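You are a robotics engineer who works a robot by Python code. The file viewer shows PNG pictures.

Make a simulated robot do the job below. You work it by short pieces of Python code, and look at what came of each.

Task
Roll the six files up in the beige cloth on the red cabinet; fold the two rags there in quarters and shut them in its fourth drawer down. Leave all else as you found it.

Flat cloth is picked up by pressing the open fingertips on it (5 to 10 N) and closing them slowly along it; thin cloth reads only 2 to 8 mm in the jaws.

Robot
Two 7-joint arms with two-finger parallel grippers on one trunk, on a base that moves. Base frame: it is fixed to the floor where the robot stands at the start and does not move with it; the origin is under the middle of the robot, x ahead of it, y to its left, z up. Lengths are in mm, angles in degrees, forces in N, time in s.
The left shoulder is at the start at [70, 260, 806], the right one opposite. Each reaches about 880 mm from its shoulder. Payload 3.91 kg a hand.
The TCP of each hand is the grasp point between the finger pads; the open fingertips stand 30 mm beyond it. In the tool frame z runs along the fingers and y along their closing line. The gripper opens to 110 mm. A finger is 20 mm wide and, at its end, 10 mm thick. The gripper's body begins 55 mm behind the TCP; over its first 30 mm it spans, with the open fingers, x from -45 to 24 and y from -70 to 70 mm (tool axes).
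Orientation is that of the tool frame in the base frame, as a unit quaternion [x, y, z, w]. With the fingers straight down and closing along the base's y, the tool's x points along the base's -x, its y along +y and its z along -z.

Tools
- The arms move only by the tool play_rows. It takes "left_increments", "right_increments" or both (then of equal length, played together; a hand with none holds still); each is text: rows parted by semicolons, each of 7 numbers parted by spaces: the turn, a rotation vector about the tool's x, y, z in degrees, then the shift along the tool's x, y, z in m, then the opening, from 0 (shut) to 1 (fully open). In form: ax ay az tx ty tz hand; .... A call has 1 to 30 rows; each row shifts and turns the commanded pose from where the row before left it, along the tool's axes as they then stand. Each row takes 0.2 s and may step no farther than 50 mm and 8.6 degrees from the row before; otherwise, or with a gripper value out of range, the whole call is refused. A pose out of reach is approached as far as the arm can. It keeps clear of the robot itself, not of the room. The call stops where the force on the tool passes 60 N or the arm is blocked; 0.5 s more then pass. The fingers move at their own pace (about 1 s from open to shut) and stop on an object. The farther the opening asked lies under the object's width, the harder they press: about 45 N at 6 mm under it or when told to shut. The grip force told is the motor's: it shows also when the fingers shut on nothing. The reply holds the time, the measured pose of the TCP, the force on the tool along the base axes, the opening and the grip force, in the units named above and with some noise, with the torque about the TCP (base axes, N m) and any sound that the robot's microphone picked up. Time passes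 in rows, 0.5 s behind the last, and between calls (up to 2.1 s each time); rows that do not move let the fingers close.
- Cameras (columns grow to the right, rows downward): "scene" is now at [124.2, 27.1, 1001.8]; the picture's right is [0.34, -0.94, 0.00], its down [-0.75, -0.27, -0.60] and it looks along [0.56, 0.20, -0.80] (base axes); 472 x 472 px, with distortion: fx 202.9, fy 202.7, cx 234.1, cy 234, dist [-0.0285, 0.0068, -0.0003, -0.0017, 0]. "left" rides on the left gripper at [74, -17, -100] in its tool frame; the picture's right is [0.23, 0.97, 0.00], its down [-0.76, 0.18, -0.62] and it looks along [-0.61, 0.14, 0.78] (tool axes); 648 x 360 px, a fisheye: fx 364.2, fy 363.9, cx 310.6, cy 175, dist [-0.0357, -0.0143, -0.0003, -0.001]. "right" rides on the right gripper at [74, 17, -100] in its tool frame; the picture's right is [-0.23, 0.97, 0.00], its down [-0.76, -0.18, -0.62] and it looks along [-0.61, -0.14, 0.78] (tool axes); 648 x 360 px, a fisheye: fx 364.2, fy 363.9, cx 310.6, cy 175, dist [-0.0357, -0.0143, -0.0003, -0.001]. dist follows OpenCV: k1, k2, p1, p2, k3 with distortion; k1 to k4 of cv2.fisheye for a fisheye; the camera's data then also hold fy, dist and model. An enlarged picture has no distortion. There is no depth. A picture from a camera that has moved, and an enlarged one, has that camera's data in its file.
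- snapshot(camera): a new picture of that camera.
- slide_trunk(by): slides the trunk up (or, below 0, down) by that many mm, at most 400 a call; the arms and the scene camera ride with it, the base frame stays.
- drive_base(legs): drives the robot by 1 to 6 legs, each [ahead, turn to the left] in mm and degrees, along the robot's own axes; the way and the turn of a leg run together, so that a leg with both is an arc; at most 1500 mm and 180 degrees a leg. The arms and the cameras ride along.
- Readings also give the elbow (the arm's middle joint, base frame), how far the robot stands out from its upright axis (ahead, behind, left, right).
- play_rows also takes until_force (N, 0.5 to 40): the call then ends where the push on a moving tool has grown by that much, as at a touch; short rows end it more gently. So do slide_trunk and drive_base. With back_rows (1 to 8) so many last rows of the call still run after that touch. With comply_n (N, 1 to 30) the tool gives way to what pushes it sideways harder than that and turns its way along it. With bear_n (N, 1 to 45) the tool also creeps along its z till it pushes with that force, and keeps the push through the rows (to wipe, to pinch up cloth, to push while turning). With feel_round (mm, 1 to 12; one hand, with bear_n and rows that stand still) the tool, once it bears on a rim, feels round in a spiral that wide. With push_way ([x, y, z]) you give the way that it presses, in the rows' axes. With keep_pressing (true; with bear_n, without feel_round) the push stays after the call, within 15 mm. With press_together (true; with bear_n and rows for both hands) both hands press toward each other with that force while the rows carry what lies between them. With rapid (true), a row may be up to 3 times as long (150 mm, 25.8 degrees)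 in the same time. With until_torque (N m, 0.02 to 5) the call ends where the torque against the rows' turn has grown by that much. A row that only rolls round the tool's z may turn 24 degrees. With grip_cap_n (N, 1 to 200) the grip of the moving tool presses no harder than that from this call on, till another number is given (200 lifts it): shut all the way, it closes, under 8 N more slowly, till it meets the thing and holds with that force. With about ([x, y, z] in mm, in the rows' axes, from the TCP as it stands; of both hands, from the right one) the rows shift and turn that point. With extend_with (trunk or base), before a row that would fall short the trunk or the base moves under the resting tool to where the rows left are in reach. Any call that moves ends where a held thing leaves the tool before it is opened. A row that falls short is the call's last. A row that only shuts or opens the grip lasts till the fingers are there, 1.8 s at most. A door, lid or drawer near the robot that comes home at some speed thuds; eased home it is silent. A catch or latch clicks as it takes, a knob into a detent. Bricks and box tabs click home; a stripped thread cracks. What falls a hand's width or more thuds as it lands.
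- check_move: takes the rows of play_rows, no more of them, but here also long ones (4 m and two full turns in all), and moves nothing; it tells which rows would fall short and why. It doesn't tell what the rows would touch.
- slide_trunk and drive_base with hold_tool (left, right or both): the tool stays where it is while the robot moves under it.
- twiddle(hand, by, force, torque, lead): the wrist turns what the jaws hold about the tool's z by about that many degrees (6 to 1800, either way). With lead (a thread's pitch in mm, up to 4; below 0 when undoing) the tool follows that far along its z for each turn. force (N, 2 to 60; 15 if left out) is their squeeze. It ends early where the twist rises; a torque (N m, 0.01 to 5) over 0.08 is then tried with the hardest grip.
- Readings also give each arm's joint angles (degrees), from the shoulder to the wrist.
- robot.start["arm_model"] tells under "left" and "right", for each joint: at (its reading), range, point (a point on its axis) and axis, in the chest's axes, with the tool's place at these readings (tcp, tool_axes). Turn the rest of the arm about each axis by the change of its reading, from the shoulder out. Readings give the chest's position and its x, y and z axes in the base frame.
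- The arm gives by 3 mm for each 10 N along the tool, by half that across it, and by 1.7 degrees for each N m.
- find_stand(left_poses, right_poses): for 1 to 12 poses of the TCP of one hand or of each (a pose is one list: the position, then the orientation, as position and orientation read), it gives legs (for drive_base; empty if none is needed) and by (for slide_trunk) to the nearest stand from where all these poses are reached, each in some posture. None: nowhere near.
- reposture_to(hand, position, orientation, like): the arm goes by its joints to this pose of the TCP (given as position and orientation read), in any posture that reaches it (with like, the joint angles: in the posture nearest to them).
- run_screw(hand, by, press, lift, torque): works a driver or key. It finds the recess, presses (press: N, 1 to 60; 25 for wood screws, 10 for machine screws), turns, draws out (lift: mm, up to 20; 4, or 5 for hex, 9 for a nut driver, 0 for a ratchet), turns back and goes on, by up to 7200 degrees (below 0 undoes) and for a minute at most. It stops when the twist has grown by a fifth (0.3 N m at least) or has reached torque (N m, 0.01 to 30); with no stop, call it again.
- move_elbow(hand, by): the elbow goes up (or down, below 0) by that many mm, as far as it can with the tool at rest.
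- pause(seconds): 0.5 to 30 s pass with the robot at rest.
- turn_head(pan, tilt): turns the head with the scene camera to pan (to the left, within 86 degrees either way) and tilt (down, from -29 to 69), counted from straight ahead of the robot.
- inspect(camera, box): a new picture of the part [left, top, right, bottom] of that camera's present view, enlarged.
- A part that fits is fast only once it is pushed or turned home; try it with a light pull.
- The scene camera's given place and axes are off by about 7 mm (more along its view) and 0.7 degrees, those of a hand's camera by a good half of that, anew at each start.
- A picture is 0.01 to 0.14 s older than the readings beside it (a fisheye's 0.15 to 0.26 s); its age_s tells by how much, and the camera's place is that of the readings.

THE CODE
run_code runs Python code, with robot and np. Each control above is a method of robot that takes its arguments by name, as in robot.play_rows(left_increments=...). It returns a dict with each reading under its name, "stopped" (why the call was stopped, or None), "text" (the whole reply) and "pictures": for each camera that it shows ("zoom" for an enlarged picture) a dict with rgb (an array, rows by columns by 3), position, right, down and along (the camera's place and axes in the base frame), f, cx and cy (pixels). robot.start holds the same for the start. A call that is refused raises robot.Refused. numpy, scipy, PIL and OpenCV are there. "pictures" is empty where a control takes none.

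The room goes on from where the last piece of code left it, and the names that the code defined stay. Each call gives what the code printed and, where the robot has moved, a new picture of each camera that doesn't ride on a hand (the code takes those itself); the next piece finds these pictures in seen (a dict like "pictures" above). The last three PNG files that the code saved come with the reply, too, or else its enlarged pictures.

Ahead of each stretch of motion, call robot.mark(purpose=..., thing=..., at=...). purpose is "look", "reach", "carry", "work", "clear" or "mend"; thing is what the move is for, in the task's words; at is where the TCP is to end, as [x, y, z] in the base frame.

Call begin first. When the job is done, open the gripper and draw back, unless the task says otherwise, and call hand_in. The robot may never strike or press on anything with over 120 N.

Request:
begin()

```text
The code runs in /workdir/runs/start0.
clock: 0.0
left_position: [370.1, 376.6, 763.4]
left_orientation: [0.0, 1.0, 0.0, 0.001]
left_wrist_force: [0.0, 0.0, 0.0]
left_wrist_torque: [0.0, 0.0, 0.0]
left_opening: 110.0
left_finger_force: 0.0
left_joint angles: [-15.5, 133.4, 34.0, 129.4, -68.4, 38.2, 156.2]
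left_elbow: [168.0, 523.0, 1062.0]
right_position: [456.8, -7.9, 662.8]
right_orientation: [0.0, 1.0, 0.0, 0.0]
right_wrist_force: [0.0, 0.0, 0.0]
right_wrist_torque: [0.0, 0.0, 0.0]
right_opening: 110.0
right_finger_force: 0.1
right_joint angles: [137.7, -7.8, -133.7, 105.8, -30.2, 33.9, -156.9]
right_elbow: [336.0, -186.0, 1067.0]
trunk travel left (down, up): [-316.0, 624.0]
robot x, y, heading: [-2.5, -0.6, 0.1]
stands out: [510.0, 280.0, 600.0, 320.0]
chest position: [0.1, 0.2, 806.1]
chest axes: [[1.0, 0.0, -0.0001], [0.0, 1.0, -0.0002], [0.0001, 0.0002, 1.0]]
head pan, tilt: [20.0, 53.3]
at 0 s; pictures: scene
```

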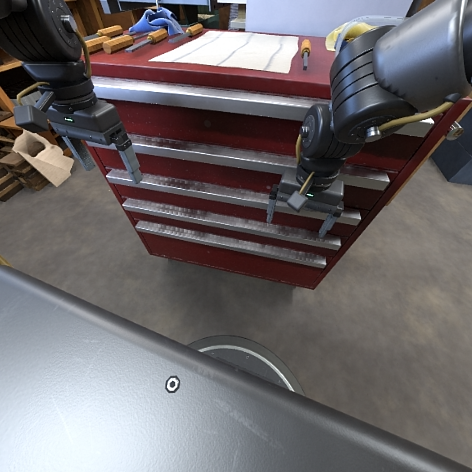

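```python
import json, numpy as np
from PIL import Image
s=robot.start
print(s.keys())
print(s['text'])
print(s['arm_model'])
for k,v in s['pictures'].items():
    print(k,{a:(b if a!='rgb' else b.shape) for a,b in v.items()})
r=robot.inspect(camera='scene',box=[60,0,260,120]); Image.fromarray(r['pictures']['zoom']['rgb']).save('a.png')
print(r['text'])
r=robot.inspect(camera='scene',box=[220,0,472,150]); Image.fromarray(r['pictures']['zoom']['rgb']).save('b.png')
```

```text
dict_keys(['stopped', 'text', 'clock', 'left_position', 'left_orientation', 'left_wrist_force', 'left_wrist_torque', 'left_opening', 'left_finger_force', 'left_joint angles', 'left_elbow', 'right_position', 'right_orientation', 'right_wrist_force', 'right_wrist_torque', 'right_opening', 'right_finger_force', 'right_joint angles', 'right_elbow', 'trunk travel left (down, up)', 'robot x, y, heading', 'stands out', 'chest position', 'chest axes', 'head pan, tilt', 'pictures', 'arm_model'])
clock: 0.0
left_position: [370.1, 376.6, 763.4]
left_orientation: [0.0, 1.0, 0.0, 0.001]
left_wrist_force: [0.0, 0.0, 0.0]
left_wrist_torque: [0.0, 0.0, 0.0]
left_opening: 110.0
left_finger_force: 0.0
left_joint angles: [-15.5, 133.4, 34.0, 129.4, -68.4, 38.2, 156.2]
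left_elbow: [168.0, 523.0, 1062.0]
right_position: [456.8, -7.9, 662.8]
right_orientation: [0.0, 1.0, 0.0, 0.0]
right_wrist_force: [0.0, 0.0, 0.0]
right_wrist_torque: [0.0, 0.0, 0.0]
right_opening: 110.0
right_finger_force: 0.1
right_joint angles: [137.7, -7.8, -133.7, 105.8, -30.2, 33.9, -156.9]
right_elbow: [336.0, -186.0, 1067.0]
trunk travel left (down, up): [-316.0, 624.0]
robot x, y, heading: [-2.5, -0.6, 0.1]
stands out: [510.0, 280.0, 600.0, 320.0]
chest position: [0.1, 0.2, 806.1]
chest axes: [[1.0, 0.0, -0.0001], [0.0, 1.0, -0.0002], [0.0001, 0.0002, 1.0]]
head pan, tilt: [20.0, 53.3]
{'left': {'at': [-15.49, 133.45, 34.02, 129.38, -68.38, 38.2, 156.21], 'range': [[-66.0, 170.0], [-23.0, 147.0], [-147.0, 147.0], [2.0, 144.0], [-84.0, 84.0], [-115.0, 115.0], [-172.0, 172.0]], 'point': [[69.9, 187.6, 0.1], [69.9, 260.0, 0.1], [90.7, 342.4, 75.4], [167.5, 522.7, 256.2], [325.4, 356.7, 208.4], [369.4, 376.1, 147.6], [369.6, 376.1, 92.6]], 'axis': [[0.0, -1.0, -0.0002], [0.9637, 0.0001, -0.267], [-0.1836, -0.7259, -0.6628], [0.3786, 0.5701, -0.7292], [-0.7175, -0.317, -0.6203], [-0.4041, 0.9147, 0.0], [-0.0022, -0.001, 1.0]], 'slides': [False, False, False, False, False, False, False], 'tcp': [369.8, 376.3, -42.4], 'tool_axes': [[-1.0, -0.0009, -0.0022], [-0.0009, 1.0, 0.001], [0.0022, 0.001, -1.0]]}, 'right': {'at': [137.66, -7.84, -133.72, 105.85, -30.16, 33.86, -156.87], 'range': [[-66.0, 170.0], [-23.0, 147.0], [-147.0, 147.0], [2.0, 144.0], [-84.0, 84.0], [-115.0, 115.0], [-172.0, 172.0]], 'point': [[69.9, -187.9, 0.0], [69.9, -260.3, 0.0], [145.6, -244.8, 83.2], [336.1, -186.6, 260.5], [416.7, -25.2, 111.2], [456.5, -8.2, 46.8], [456.5, -8.2, -8.2]], 'axis': [[0.0, -1.0, -0.0002], [0.7392, 0.0001, -0.6734], [0.6671, 0.1362, 0.7324], [-0.5978, 0.6846, 0.4172],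 [0.7632, 0.3266, 0.5576], [-0.3935, 0.9193, 0.0001], [0.0004, 0.0003, -1.0]], 'slides': [False, False, False, False, False, False, False], 'tcp': [456.6, -8.1, -143.2], 'tool_axes': [[-1.0, -0.0007, -0.0004], [-0.0007, 1.0, 0.0003], [0.0004, 0.0003, -1.0]]}}
scene {'position': array([ 124.2,   27.1, 1001.8]), 'right': array([ 3.414e-01, -9.399e-01,  1.000e-04]), 'down': array([-0.7532, -0.2737, -0.5981]), 'along': array([ 0.5622,  0.2041, -0.8014]), 'f': 202.9, 'cx': 234.1, 'cy': 234.0, 'fy': 202.7, 'dist': array([-0.0285,  0.0068, -0.0003, -0.0017,  0.    ]), 'model': 'radial', 'age_s': 0.036, 'rgb': (472, 472, 3)}
right {'position': array([382.7,   9.8, 762.2]), 'right': array([2.273e-01, 9.738e-01, 3.000e-04]), 'down': array([ 0.7619, -0.178 ,  0.6227]), 'along': array([ 0.6065, -0.1413, -0.7825]), 'f': 364.2, 'cx': 310.6, 'cy': 175.0, 'fy': 363.9, 'dist': array([-0.0357, -0.0143, -0.0003, -0.001 ]), 'model': 'fisheye', 'age_s': 0.234, 'rgb': (360, 648, 3)}
left {'position': array([296.4, 360.9, 863.7]), 'right': array([-2.274e-01,  9.738e-01,  8.000e-04]), 'down': array([0.7606, 0.1771, 0.6245]), 'along': array([ 0.6081,  0.1426, -0.7809]), 'f': 364.2, 'cx': 310.6, 'cy': 175.0, 'fy': 363.9, 'dist': array([-0.0357, -0.0143, -0.0003, -0.001 ]), 'model': 'fisheye', 'age_s': 0.214, 'rgb': (360, 648, 3)}
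2.30 times; it has an f, cx and cy of its own
at 0 s; pictures: a.png, b.png
```

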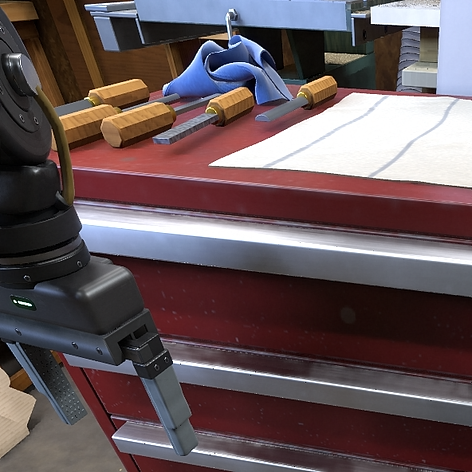

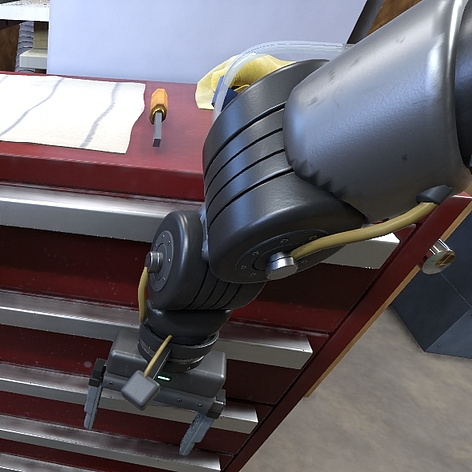

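```python
import cv2, pickle, os
from scipy.spatial.transform import Rotation as Rot
np.set_printoptions(precision=1,suppress=True)
def save(p,name,scale=1):
    im=Image.fromarray(p['rgb'])
    if scale!=1: im=im.resize((int(im.width*scale),int(im.height*scale)),Image.LANCZOS)
    im.save(name)
def ray(p,u,v):
    K=np.array([[p['f'],0,p['cx']],[0,p.get('fy',p['f']),p['cy']],[0,0,1]],float)
    pt=np.array([[[u,v]]],float)
    m=p.get('model',None)
    if m=='fisheye': xy=cv2.fisheye.undistortPoints(pt,K,np.array(p['dist'],float))[0,0]
    elif m=='radial': xy=cv2.undistortPointsIter(pt,K,np.array(p['dist'],float),None,None,(cv2.TERM_CRITERIA_COUNT|cv2.TERM_CRITERIA_EPS,100,1e-9))[0,0]
    else: xy=np.array([(u-p['cx'])/p['f'],(v-p['cy'])/p.get('fy',p['f'])])
    d=xy[0]*np.array(p['right'])+xy[1]*np.array(p['down'])+np.array(p['along'])
    return np.array(p['position'],float),d/np.linalg.norm(d)
def onz(p,u,v,z):
    o,d=ray(p,u,v); return o+d*(z-o[2])/d[2]
def proj(p,X):
    X=np.atleast_2d(np.array(X,float))-np.array(p['position'])
    c=np.stack([X@np.array(p['right']),X@np.array(p['down']),X@np.array(p['along'])],1)
    K=np.array([[p['f'],0,p['cx']],[0,p.get('fy',p['f']),p['cy']],[0,0,1]],float)
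    m=p.get('model',None)
    if m=='fisheye':
        r=np.hypot(c[:,0],c[:,1])+1e-12; th=np.arctan2(r,c[:,2]); k=p['dist']
        td=th*(1+k[0]*th**2+k[1]*th**4+k[2]*th**6+k[3]*th**8)
        uv=np.stack([K[0,0]*td*c[:,0]/r+K[0,2],K[1,1]*td*c[:,1]/r+K[1,2]],1)
        uv[th>1.35]=-1e4
        return uv
    x=c[:,0]/c[:,2];y=c[:,1]/c[:,2]
    if m=='radial':
        k1,k2,p1,p2,k3=p['dist']; r2=x*x+y*y; f=1+k1*r2+k2*r2**2+k3*r2**3
        x,y=x*f+2*p1*x*y+p2*(r2+2*x*x), y*f+p1*(r2+2*y*y)+2*p2*x*y
    uv=np.stack([K[0,0]*x+K[0,2],K[1,1]*y+K[1,2]],1)
    uv[c[:,2]<=0]=-1e4
    return uv
def tri(obs):
    A=np.zeros((3,3));b=np.zeros(3);rs=[]
    for p,u,v in obs:
        o,d=ray(p,u,v);M=np.eye(3)-np.outer(d,d);A+=M;b+=M@o;rs.append((o,d))
    X=np.linalg.solve(A,b)
    return X,[round(float(np.linalg.norm(np.cross(X-o,d))),1) for o,d in rs]
def snap(c): return robot.snapshot(camera=c)['pictures'][c]
def zoom(c,box): return robot.inspect(camera=c,box=[int(b) for b in box])['pictures']['zoom']
S0=s['pictures']['scene'];L0=s['pictures']['left'];R0=s['pictures']['right']
save(S0,'a.png',2);save(L0,'b.png',1.5);save(R0,'c.png',1.5)
```

```text
at 0 s; pictures: a.png, b.png, c.png
```

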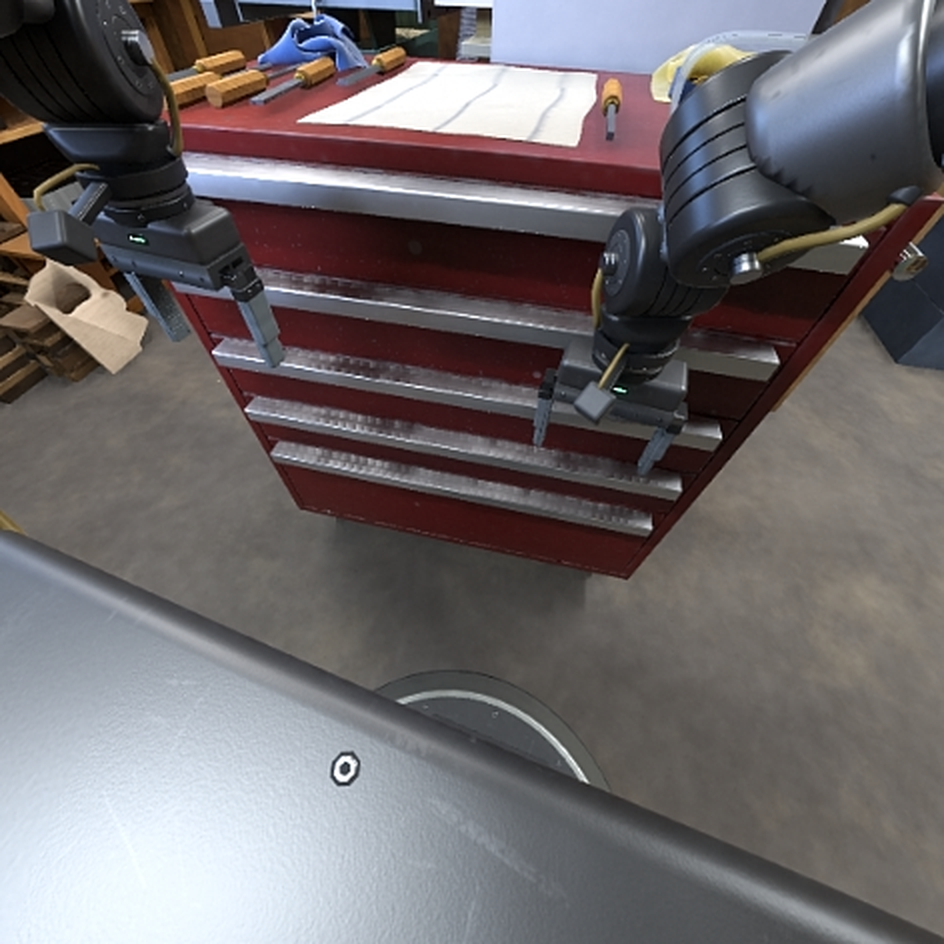

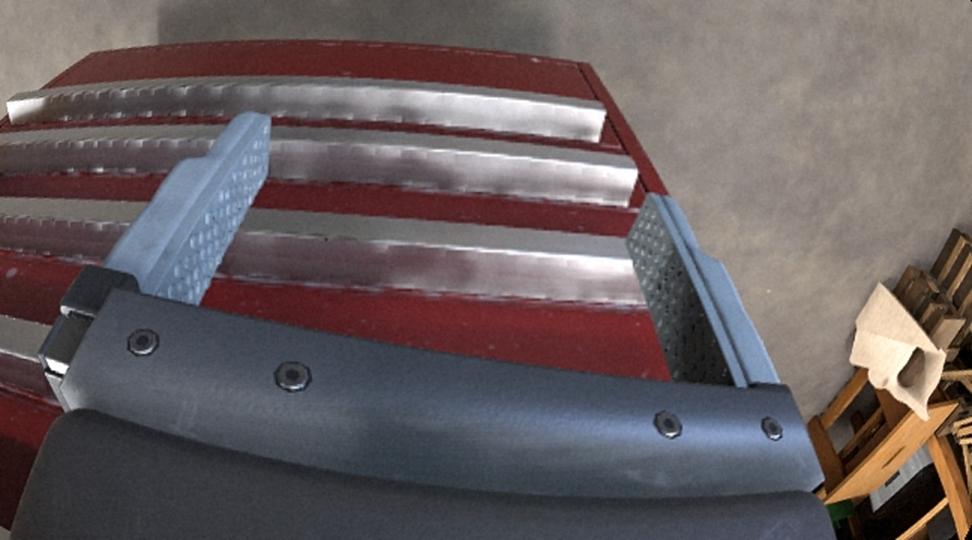

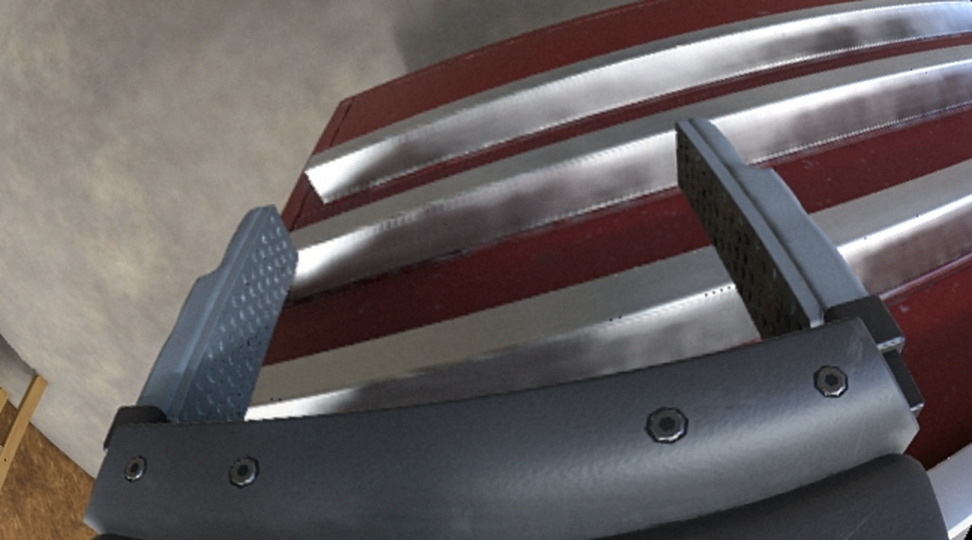

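```python
def o(p,u,v,sc): return (p,(u+.5)/sc-.5,(v+.5)/sc-.5)
print('BL',tri([o(S0,301,509,2),o(L0,590,63,1.5)]))
print('BR',tri([o(S0,628,578,2),o(L0,92,52,1.5),o(R0,340,101,1.5)]))
print('h5 R front low',tri([o(S0,650,534,2),o(L0,11,93,1.5),o(R0,308,158,1.5)]))
print('h5 R front top',tri([o(S0,652,524,2),o(L0,7,103,1.5),o(R0,306,171,1.5)]))
print('h5 L front low',tri([o(S0,274,465,2),o(L0,601,101,1.5)]))
print('h4 L front low',tri([o(S0,248,419,2),o(L0,632,156,1.5)]))
z=zoom('scene',[100,160,180,240]);save(z,'a.png',2)
z=zoom('scene',[300,200,380,280]);save(z,'b.png',2)
z=zoom('scene',[380,80,472,172]);save(z,'c.png',2)
```

```text
BL (array([463. , 572.9, 168.8]), [5.2, 5.2])
BR (array([ 579.3, -198. ,  125.8]), [7.9, 2.4, 6.8])
h5 R front low (array([ 538. , -156.8,  382.6]), [4.4, 1.7, 5.0])
h5 R front top (array([ 544.9, -154.1,  397.9]), [2.3, 1.2, 3.2])
h5 L front low (array([438. , 526.3, 396.9]), [6.7, 6.7])
h4 L front low (array([432.8, 515.9, 527.8]), [3.7, 3.7])
at 0 s; pictures: a.png, b.png, c.png
```

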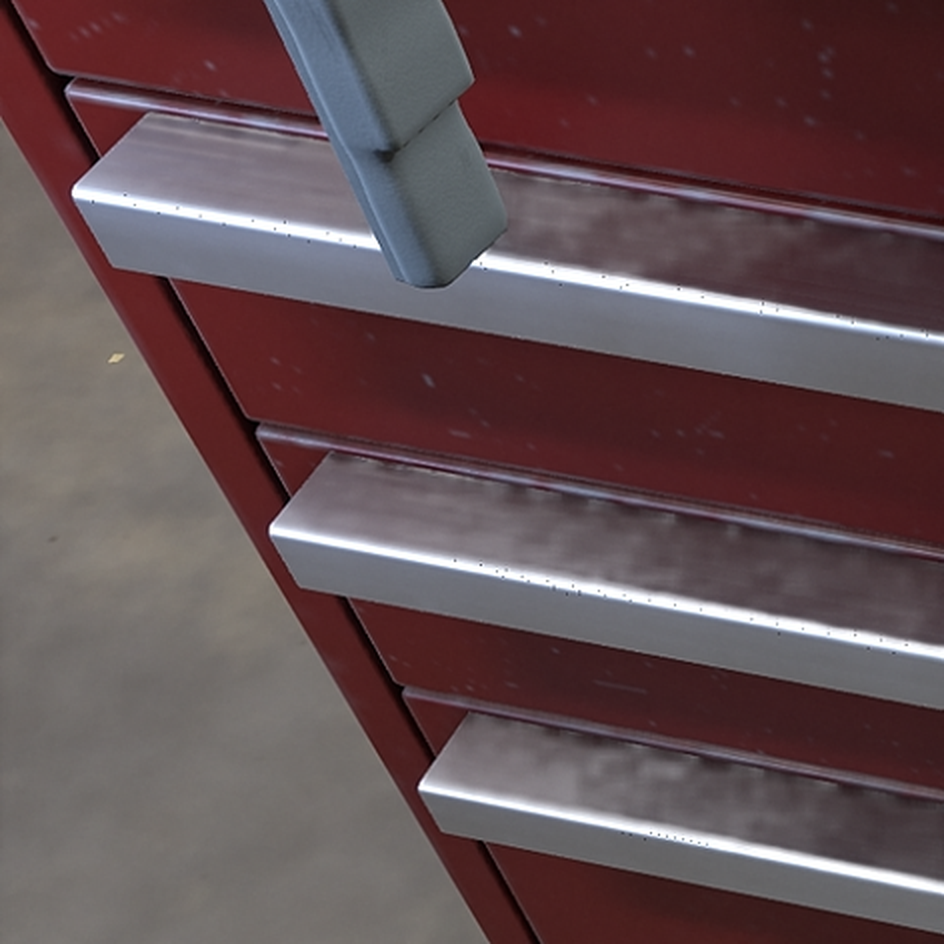

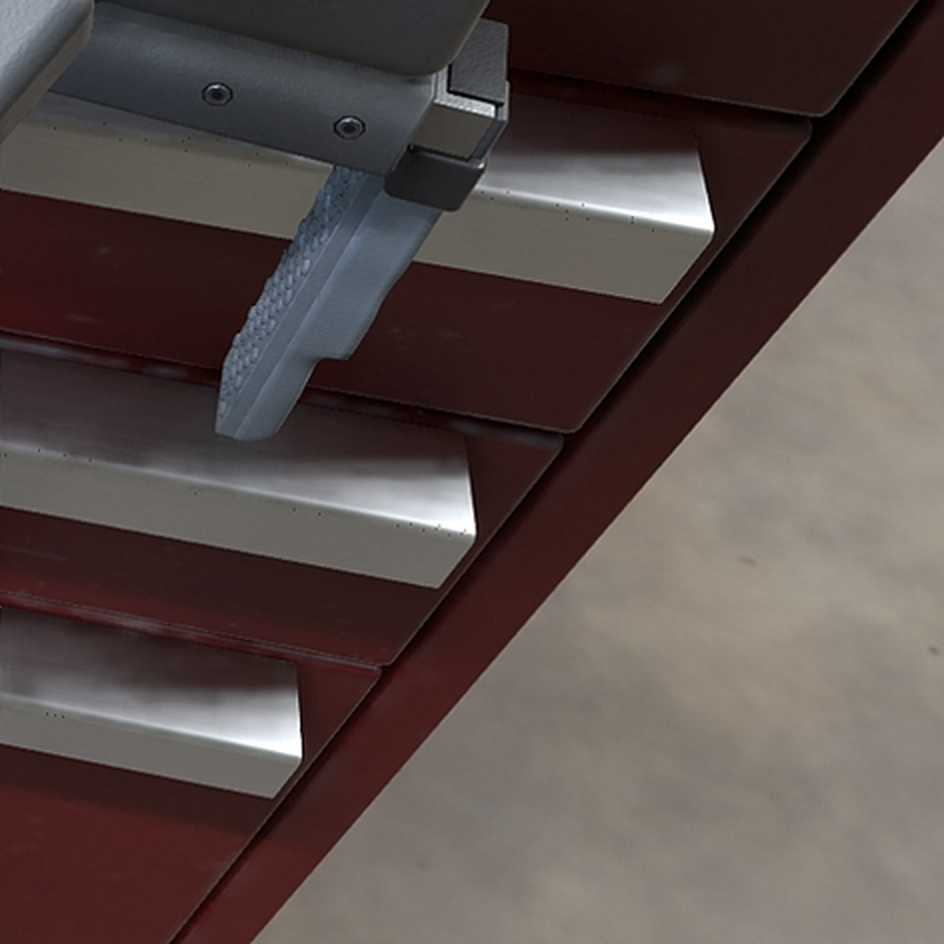

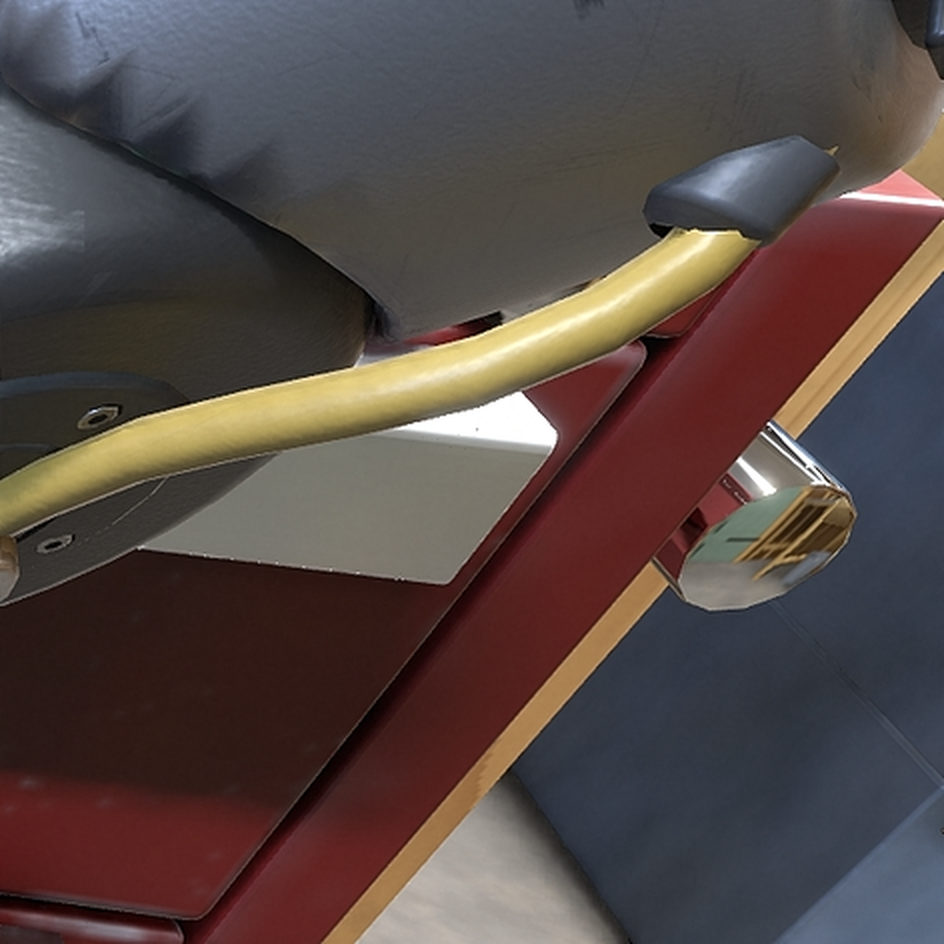

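```python
Z0={}
for n,b in dict(hl=[100,160,180,240],hr=[300,200,380,280],t1=[80,0,160,80],t2=[140,0,220,80],t3=[200,0,280,80],t4=[270,0,350,80],t5=[330,0,410,80],tr=[392,80,472,160],h2=[330,150,410,230]).items():
    Z0[n]=zoom('scene',b)
robot.mark(purpose='reach',thing='the files and cloth on the red cabinet',at=[457,-8,1063])
r=robot.slide_trunk(by=400)
print(r['text'])
```

```text
clock: 5.5
left_position: [369.9, 377.0, 1162.9]
left_orientation: [0.0, 1.0, 0.0, 0.001]
left_wrist_force: [-0.1, 0.0, -0.1]
left_wrist_torque: [0.0, -0.01, 0.0]
left_opening: 110.0
left_finger_force: 0.0
left_joint angles: [-15.5, 133.4, 33.8, 129.4, -68.2, 38.1, 156.2]
left_elbow: [168.0, 523.0, 1462.0]
right_position: [456.6, -7.7, 1062.3]
right_orientation: [0.0, 1.0, 0.0, 0.0]
right_wrist_force: [-0.1, 0.0, 0.0]
right_wrist_torque: [0.02, -0.01, -0.01]
right_opening: 110.0
right_finger_force: 0.0
right_joint angles: [137.6, -7.9, -133.8, 105.9, -30.1, 33.8, -156.8]
right_elbow: [336.0, -186.0, 1467.0]
trunk travel left (down, up): [-716.0, 224.0]
robot x, y, heading: [-2.5, -0.6, 0.1]
stands out: [510.0, 280.0, 600.0, 320.0]
chest position: [0.1, 0.2, 1206.3]
chest axes: [[1.0, 0.0, 0.0], [0.0, 1.0, -0.0002], [0.0, 0.0002, 1.0]]
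head pan, tilt: [20.0, 53.3]
at 5 s; pictures: scene, 013_zoom.png, 014_zoom.png, 015_zoom.png
```

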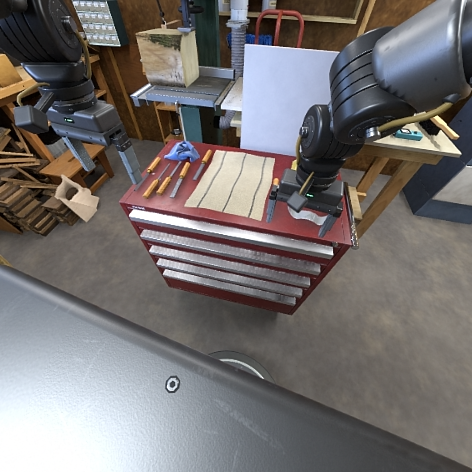

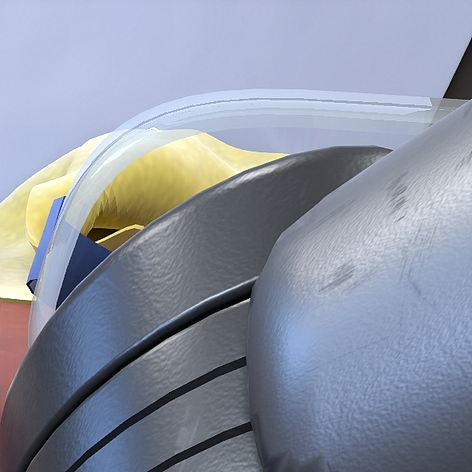

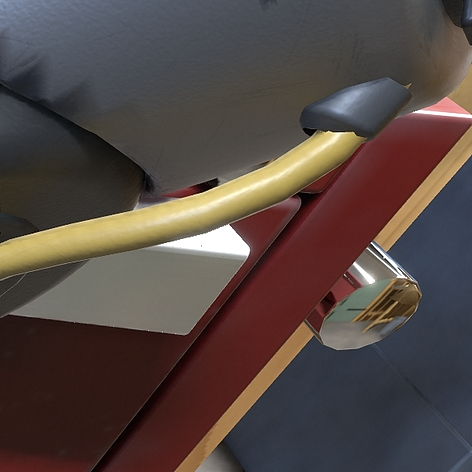

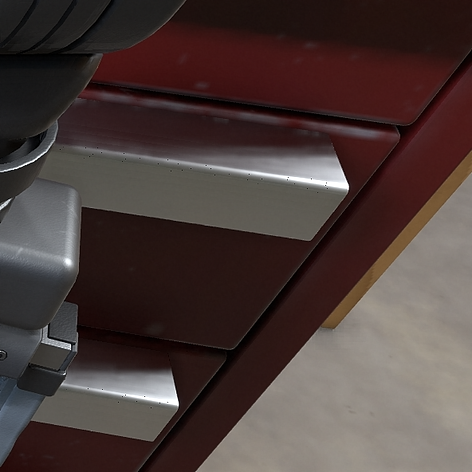

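```python
S1=seen['scene']
Z1={}
Z1['l']=zoom('scene',[120,130,220,230]);save(Z1['l'],'a.png',2)
Z1['m']=zoom('scene',[180,135,290,245]);save(Z1['m'],'b.png',2)
Z1['r']=zoom('scene',[260,150,370,260]);save(Z1['r'],'c.png',2)
L1=snap('left');R1=snap('right')
```

```text
at 5 s; pictures: a.png, b.png, c.png
```

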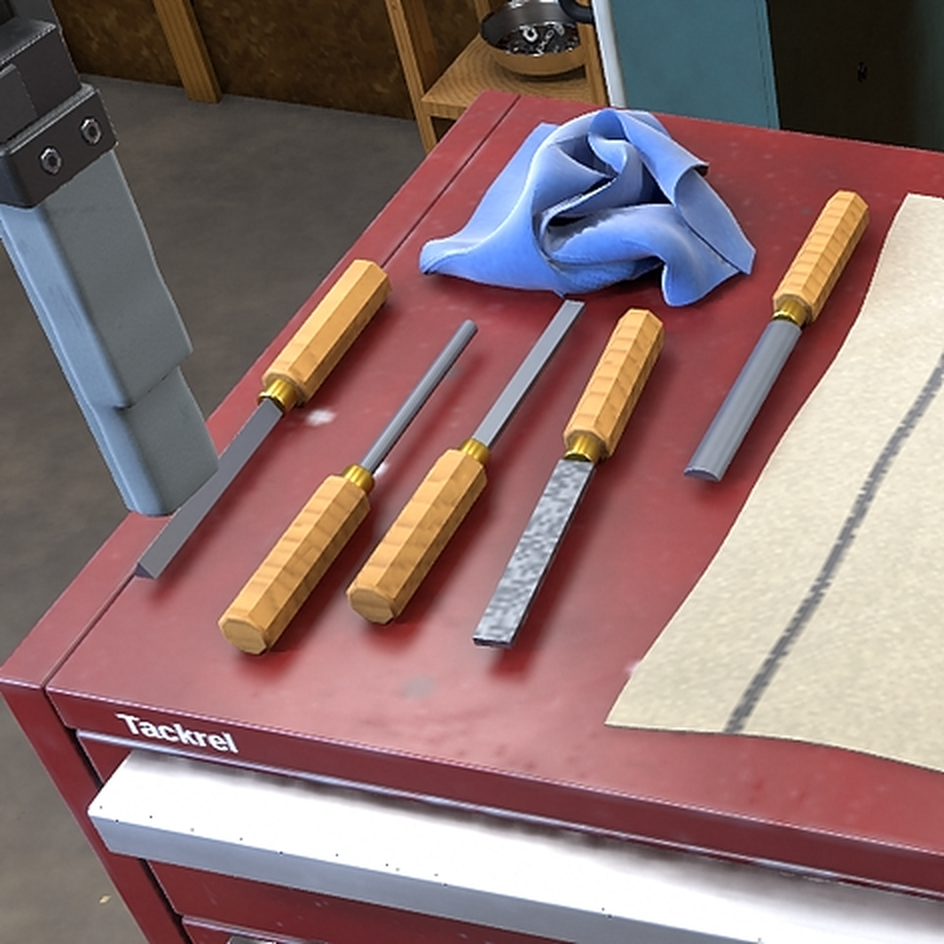

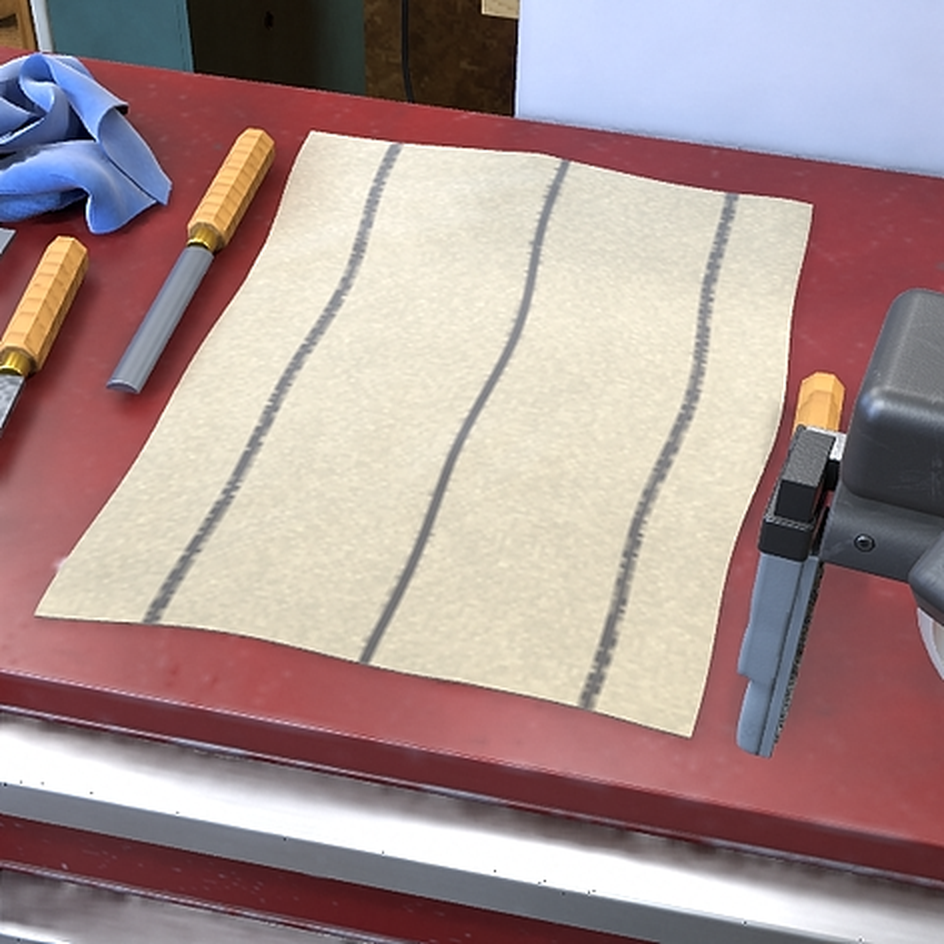

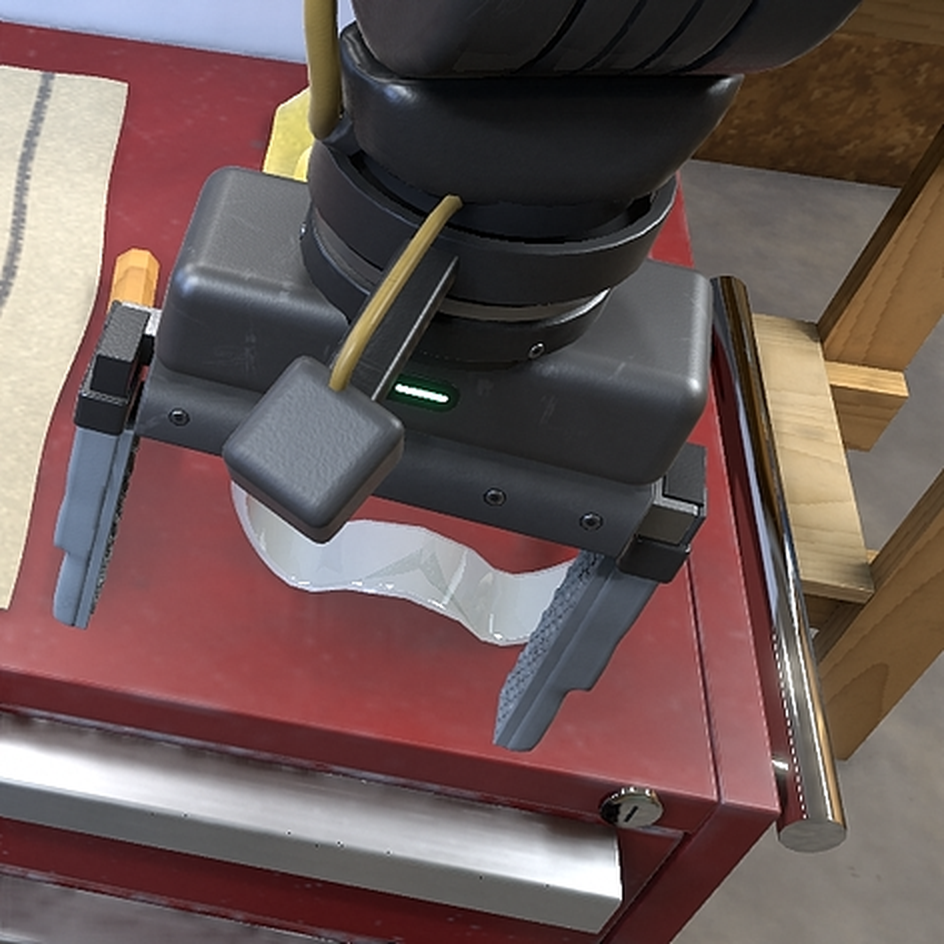

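```python
save(L1,'a.png',2);save(R1,'b.png',2)
```

```text
at 5 s; pictures: a.png, b.png
```

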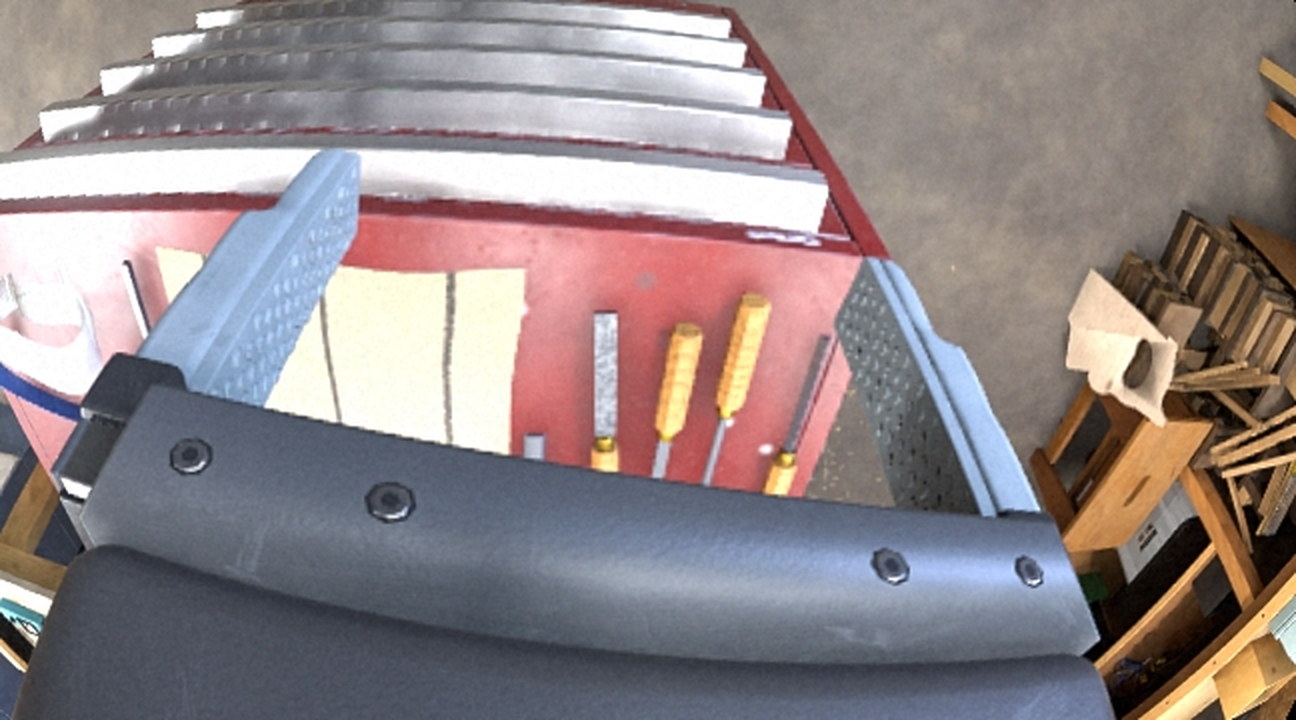

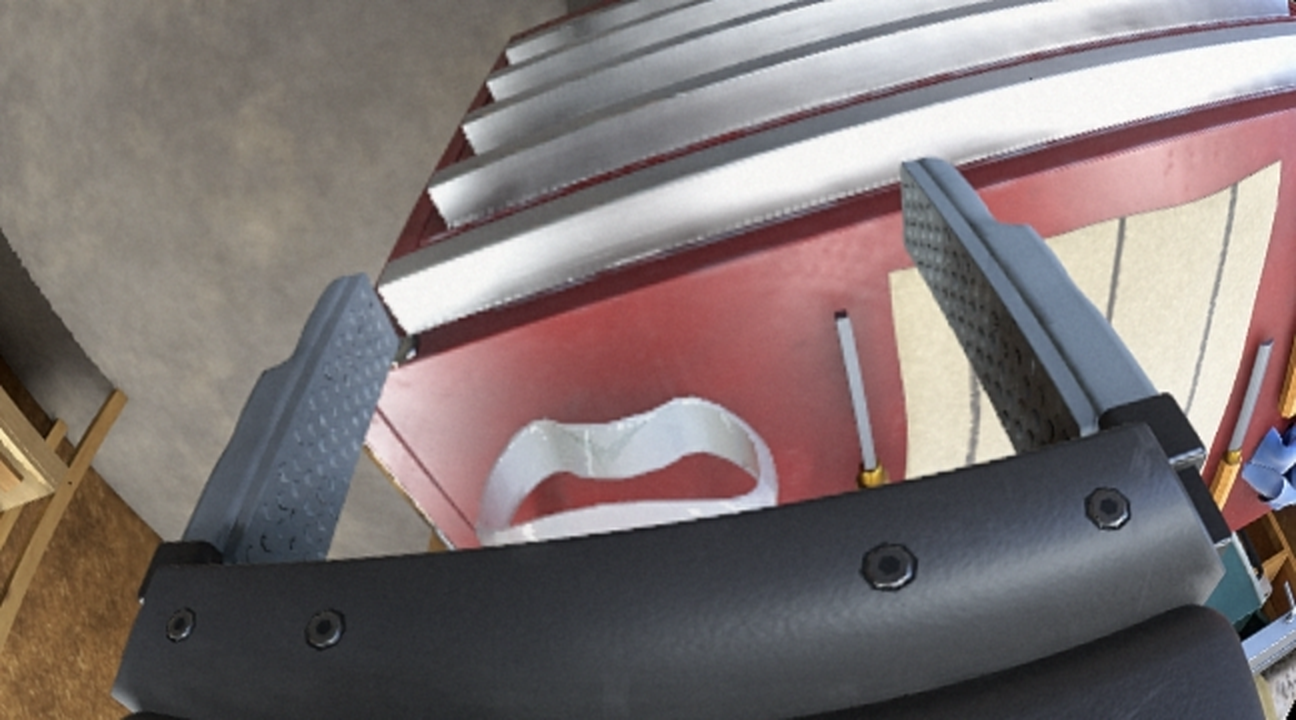

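```python
m=Z1['m']
print('NL',tri([o(m,35,615,2),o(L1,525,268,2),o(R1,1280,161,2),o(S0,297,121,2)]))
print('NR',tri([o(m,692,737,2),o(L1,157,248,2),o(R1,890,272,2),o(S0,577,147,2)]))
print('FL',tri([o(m,311,131,2),o(S0,415,61,2)]))
print('FR',tri([o(m,812,205,2),o(S0,597,73,2)]))
print('NL',tri([o(m,35,615,2),o(S0,297,121,2)]),tri([o(L1,525,268,2),o(R1,1280,161,2)]))
print('NR',tri([o(m,692,737,2),o(S0,577,147,2)]),tri([o(L1,157,248,2),o(R1,890,272,2)]))
from PIL import ImageDraw
def ortho(ps,z,x0,x1,y0,y1,sc=1.0,name=None,grid=50,pts=None):
    # picture: up = +x, left = +y
    H=int((x1-x0)*sc);W=int((y1-y0)*sc)
    xx=x1-(np.arange(H)+.5)/sc; yy=y1-(np.arange(W)+.5)/sc
    X,Y=np.meshgrid(xx,yy,indexing='ij')
    P=np.stack([X.ravel(),Y.ravel(),np.full(X.size,z)],1)
    out=np.zeros((H,W,3),np.uint8)
    if isinstance(ps,dict): ps=[ps]
    for p in ps:
        uv=proj(p,P).astype(np.float32).reshape(H,W,2)
        im=cv2.remap(p['rgb'],uv[...,0],uv[...,1],cv2.INTER_CUBIC)
        h,w=p['rgb'].shape[:2]
        ok=(uv[...,0]>=1)&(uv[...,0]<w-2)&(uv[...,1]>=1)&(uv[...,1]<h-2)
        out[ok]=im[ok]
    raw=out.copy()
    im=Image.fromarray(out);d=ImageDraw.Draw(im,'RGBA')
    if grid:
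        for x in range(int(np.ceil(x0/grid)*grid),int(x1)+1,grid):
            v=(x1-x)*sc; d.line([(0,v),(W,v)],fill=(0,255,0,70)); d.text((2,v),str(x),fill=(255,255,0,255))
        for y in range(int(np.ceil(y0/grid)*grid),int(y1)+1,grid):
            u=(y1-y)*sc; d.line([(u,0),(u,H)],fill=(0,255,0,70)); d.text((u+2,2),str(y),fill=(255,255,0,255))
    if pts is not None:
        for q in pts:
            u=(y1-q[1])*sc;v=(x1-q[0])*sc; d.ellipse([u-3,v-3,u+3,v+3],outline=(255,0,255,255))
    if name: im.save(name)
    return raw
```

```text
NL (array([537.6, 358.3, 893.6]), [5.6, 2.3, 3.2, 3.9])
NR (array([573.7,  91.3, 887.2]), [4.7, 1.1, 4.0, 4.3])
FL (array([913.7, 401.1, 887.3]), [0.3, 0.3])
FR (array([942.5, 128.4, 884.8]), [3.0, 3.0])
NL (array([536.6, 358.6, 893.9]), [4.7, 4.7]) (array([538.3, 357.7, 893.3]), [2.7, 2.7])
NR (array([565.7,  89.3, 890.3]), [3.3, 3.3]) (array([574.8,  92.6, 888.4]), [2.2, 2.2])
at 5 s; pictures: none, as the robot has not moved
```

```python
ZT=887
ortho([S1,Z1['r'],Z1['m'],Z1['l']],ZT,420,1060,-280,650,1.3,'a.png');
ortho([L1],ZT,420,1060,-280,650,1.0,'b.png');
ortho([R1],ZT,420,1060,-280,650,1.0,'c.png');
```

```text
at 5 s; pictures: a.png, b.png, c.png
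```

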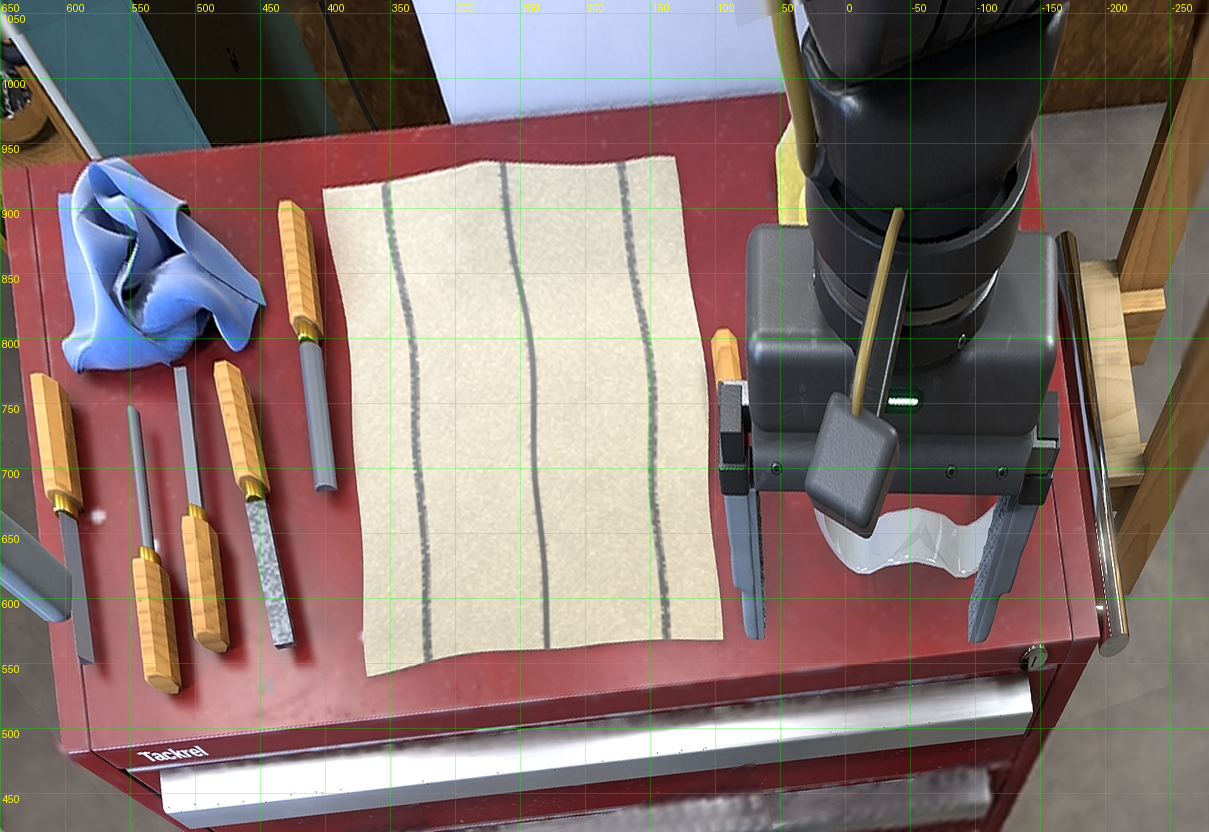

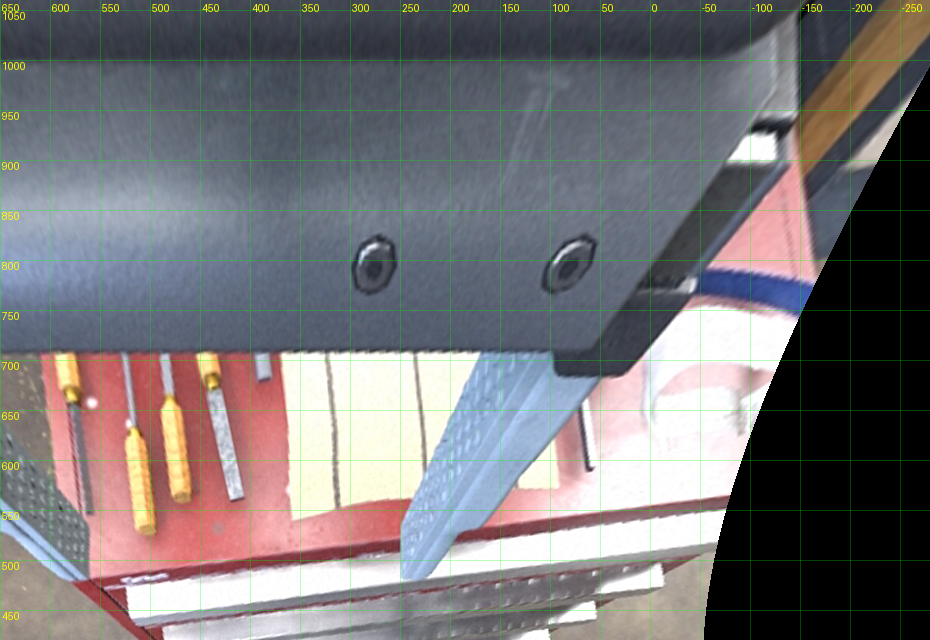

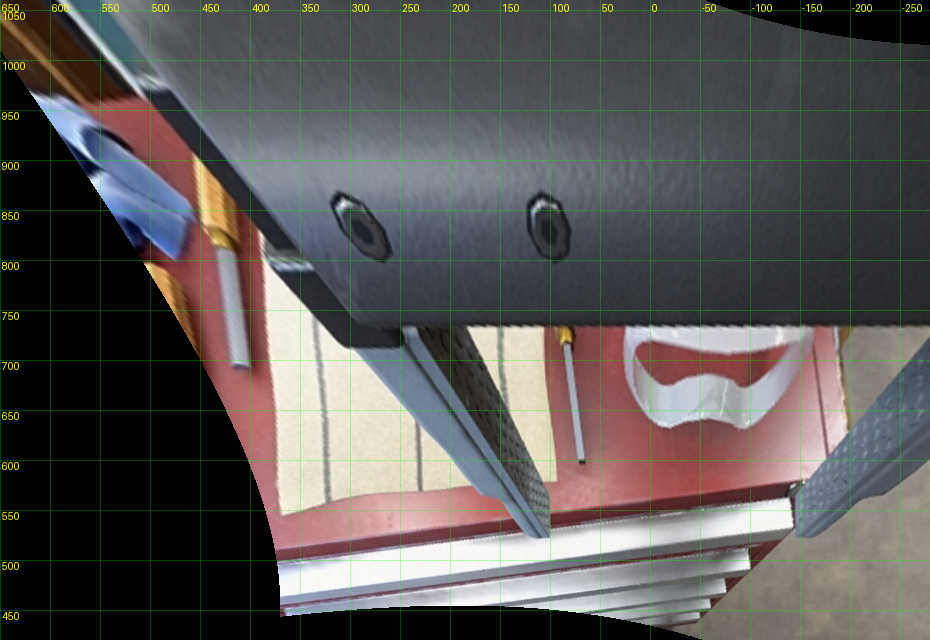

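```python
# base rim
for zz in (100,200,250,300,350):
    a=[onz(S0,u/2,v/2,zz) for u,v in ((378,687),(460,670),(540,700),(608,788))]
    b=[onz(S1,u,v,zz) for u,v in ((208,354),(235,351),(258,362),(271,380))]
    print(zz,[round(np.hypot(*q[:2])) for q in a],[round(np.hypot(*q[:2])) for q in b])
Z1['f1']=zoom('scene',[130,150,190,210]);save(Z1['f1'],'a.png',2)
Z1['Lf']=zoom('left',[240,120,440,260]);save(Z1['Lf'],'b.png',2)
Z1['Rf']=zoom('right',[360,110,500,250]);save(Z1['Rf'],'c.png',2)
print(Z1['Lf']['rgb'].shape,Z1['Rf']['rgb'].shape)
```

```text
100 [302, 286, 281, 281] [290, 275, 266, 253]
200 [279, 269, 262, 256] [276, 264, 255, 240]
250 [268, 260, 253, 244] [269, 258, 249, 234]
300 [257, 251, 244, 233] [262, 253, 243, 228]
350 [246, 242, 235, 221] [255, 247, 237, 221]
(648, 648, 3) (648, 648, 3)
at 5 s; pictures: a.png, b.png, c.png
```

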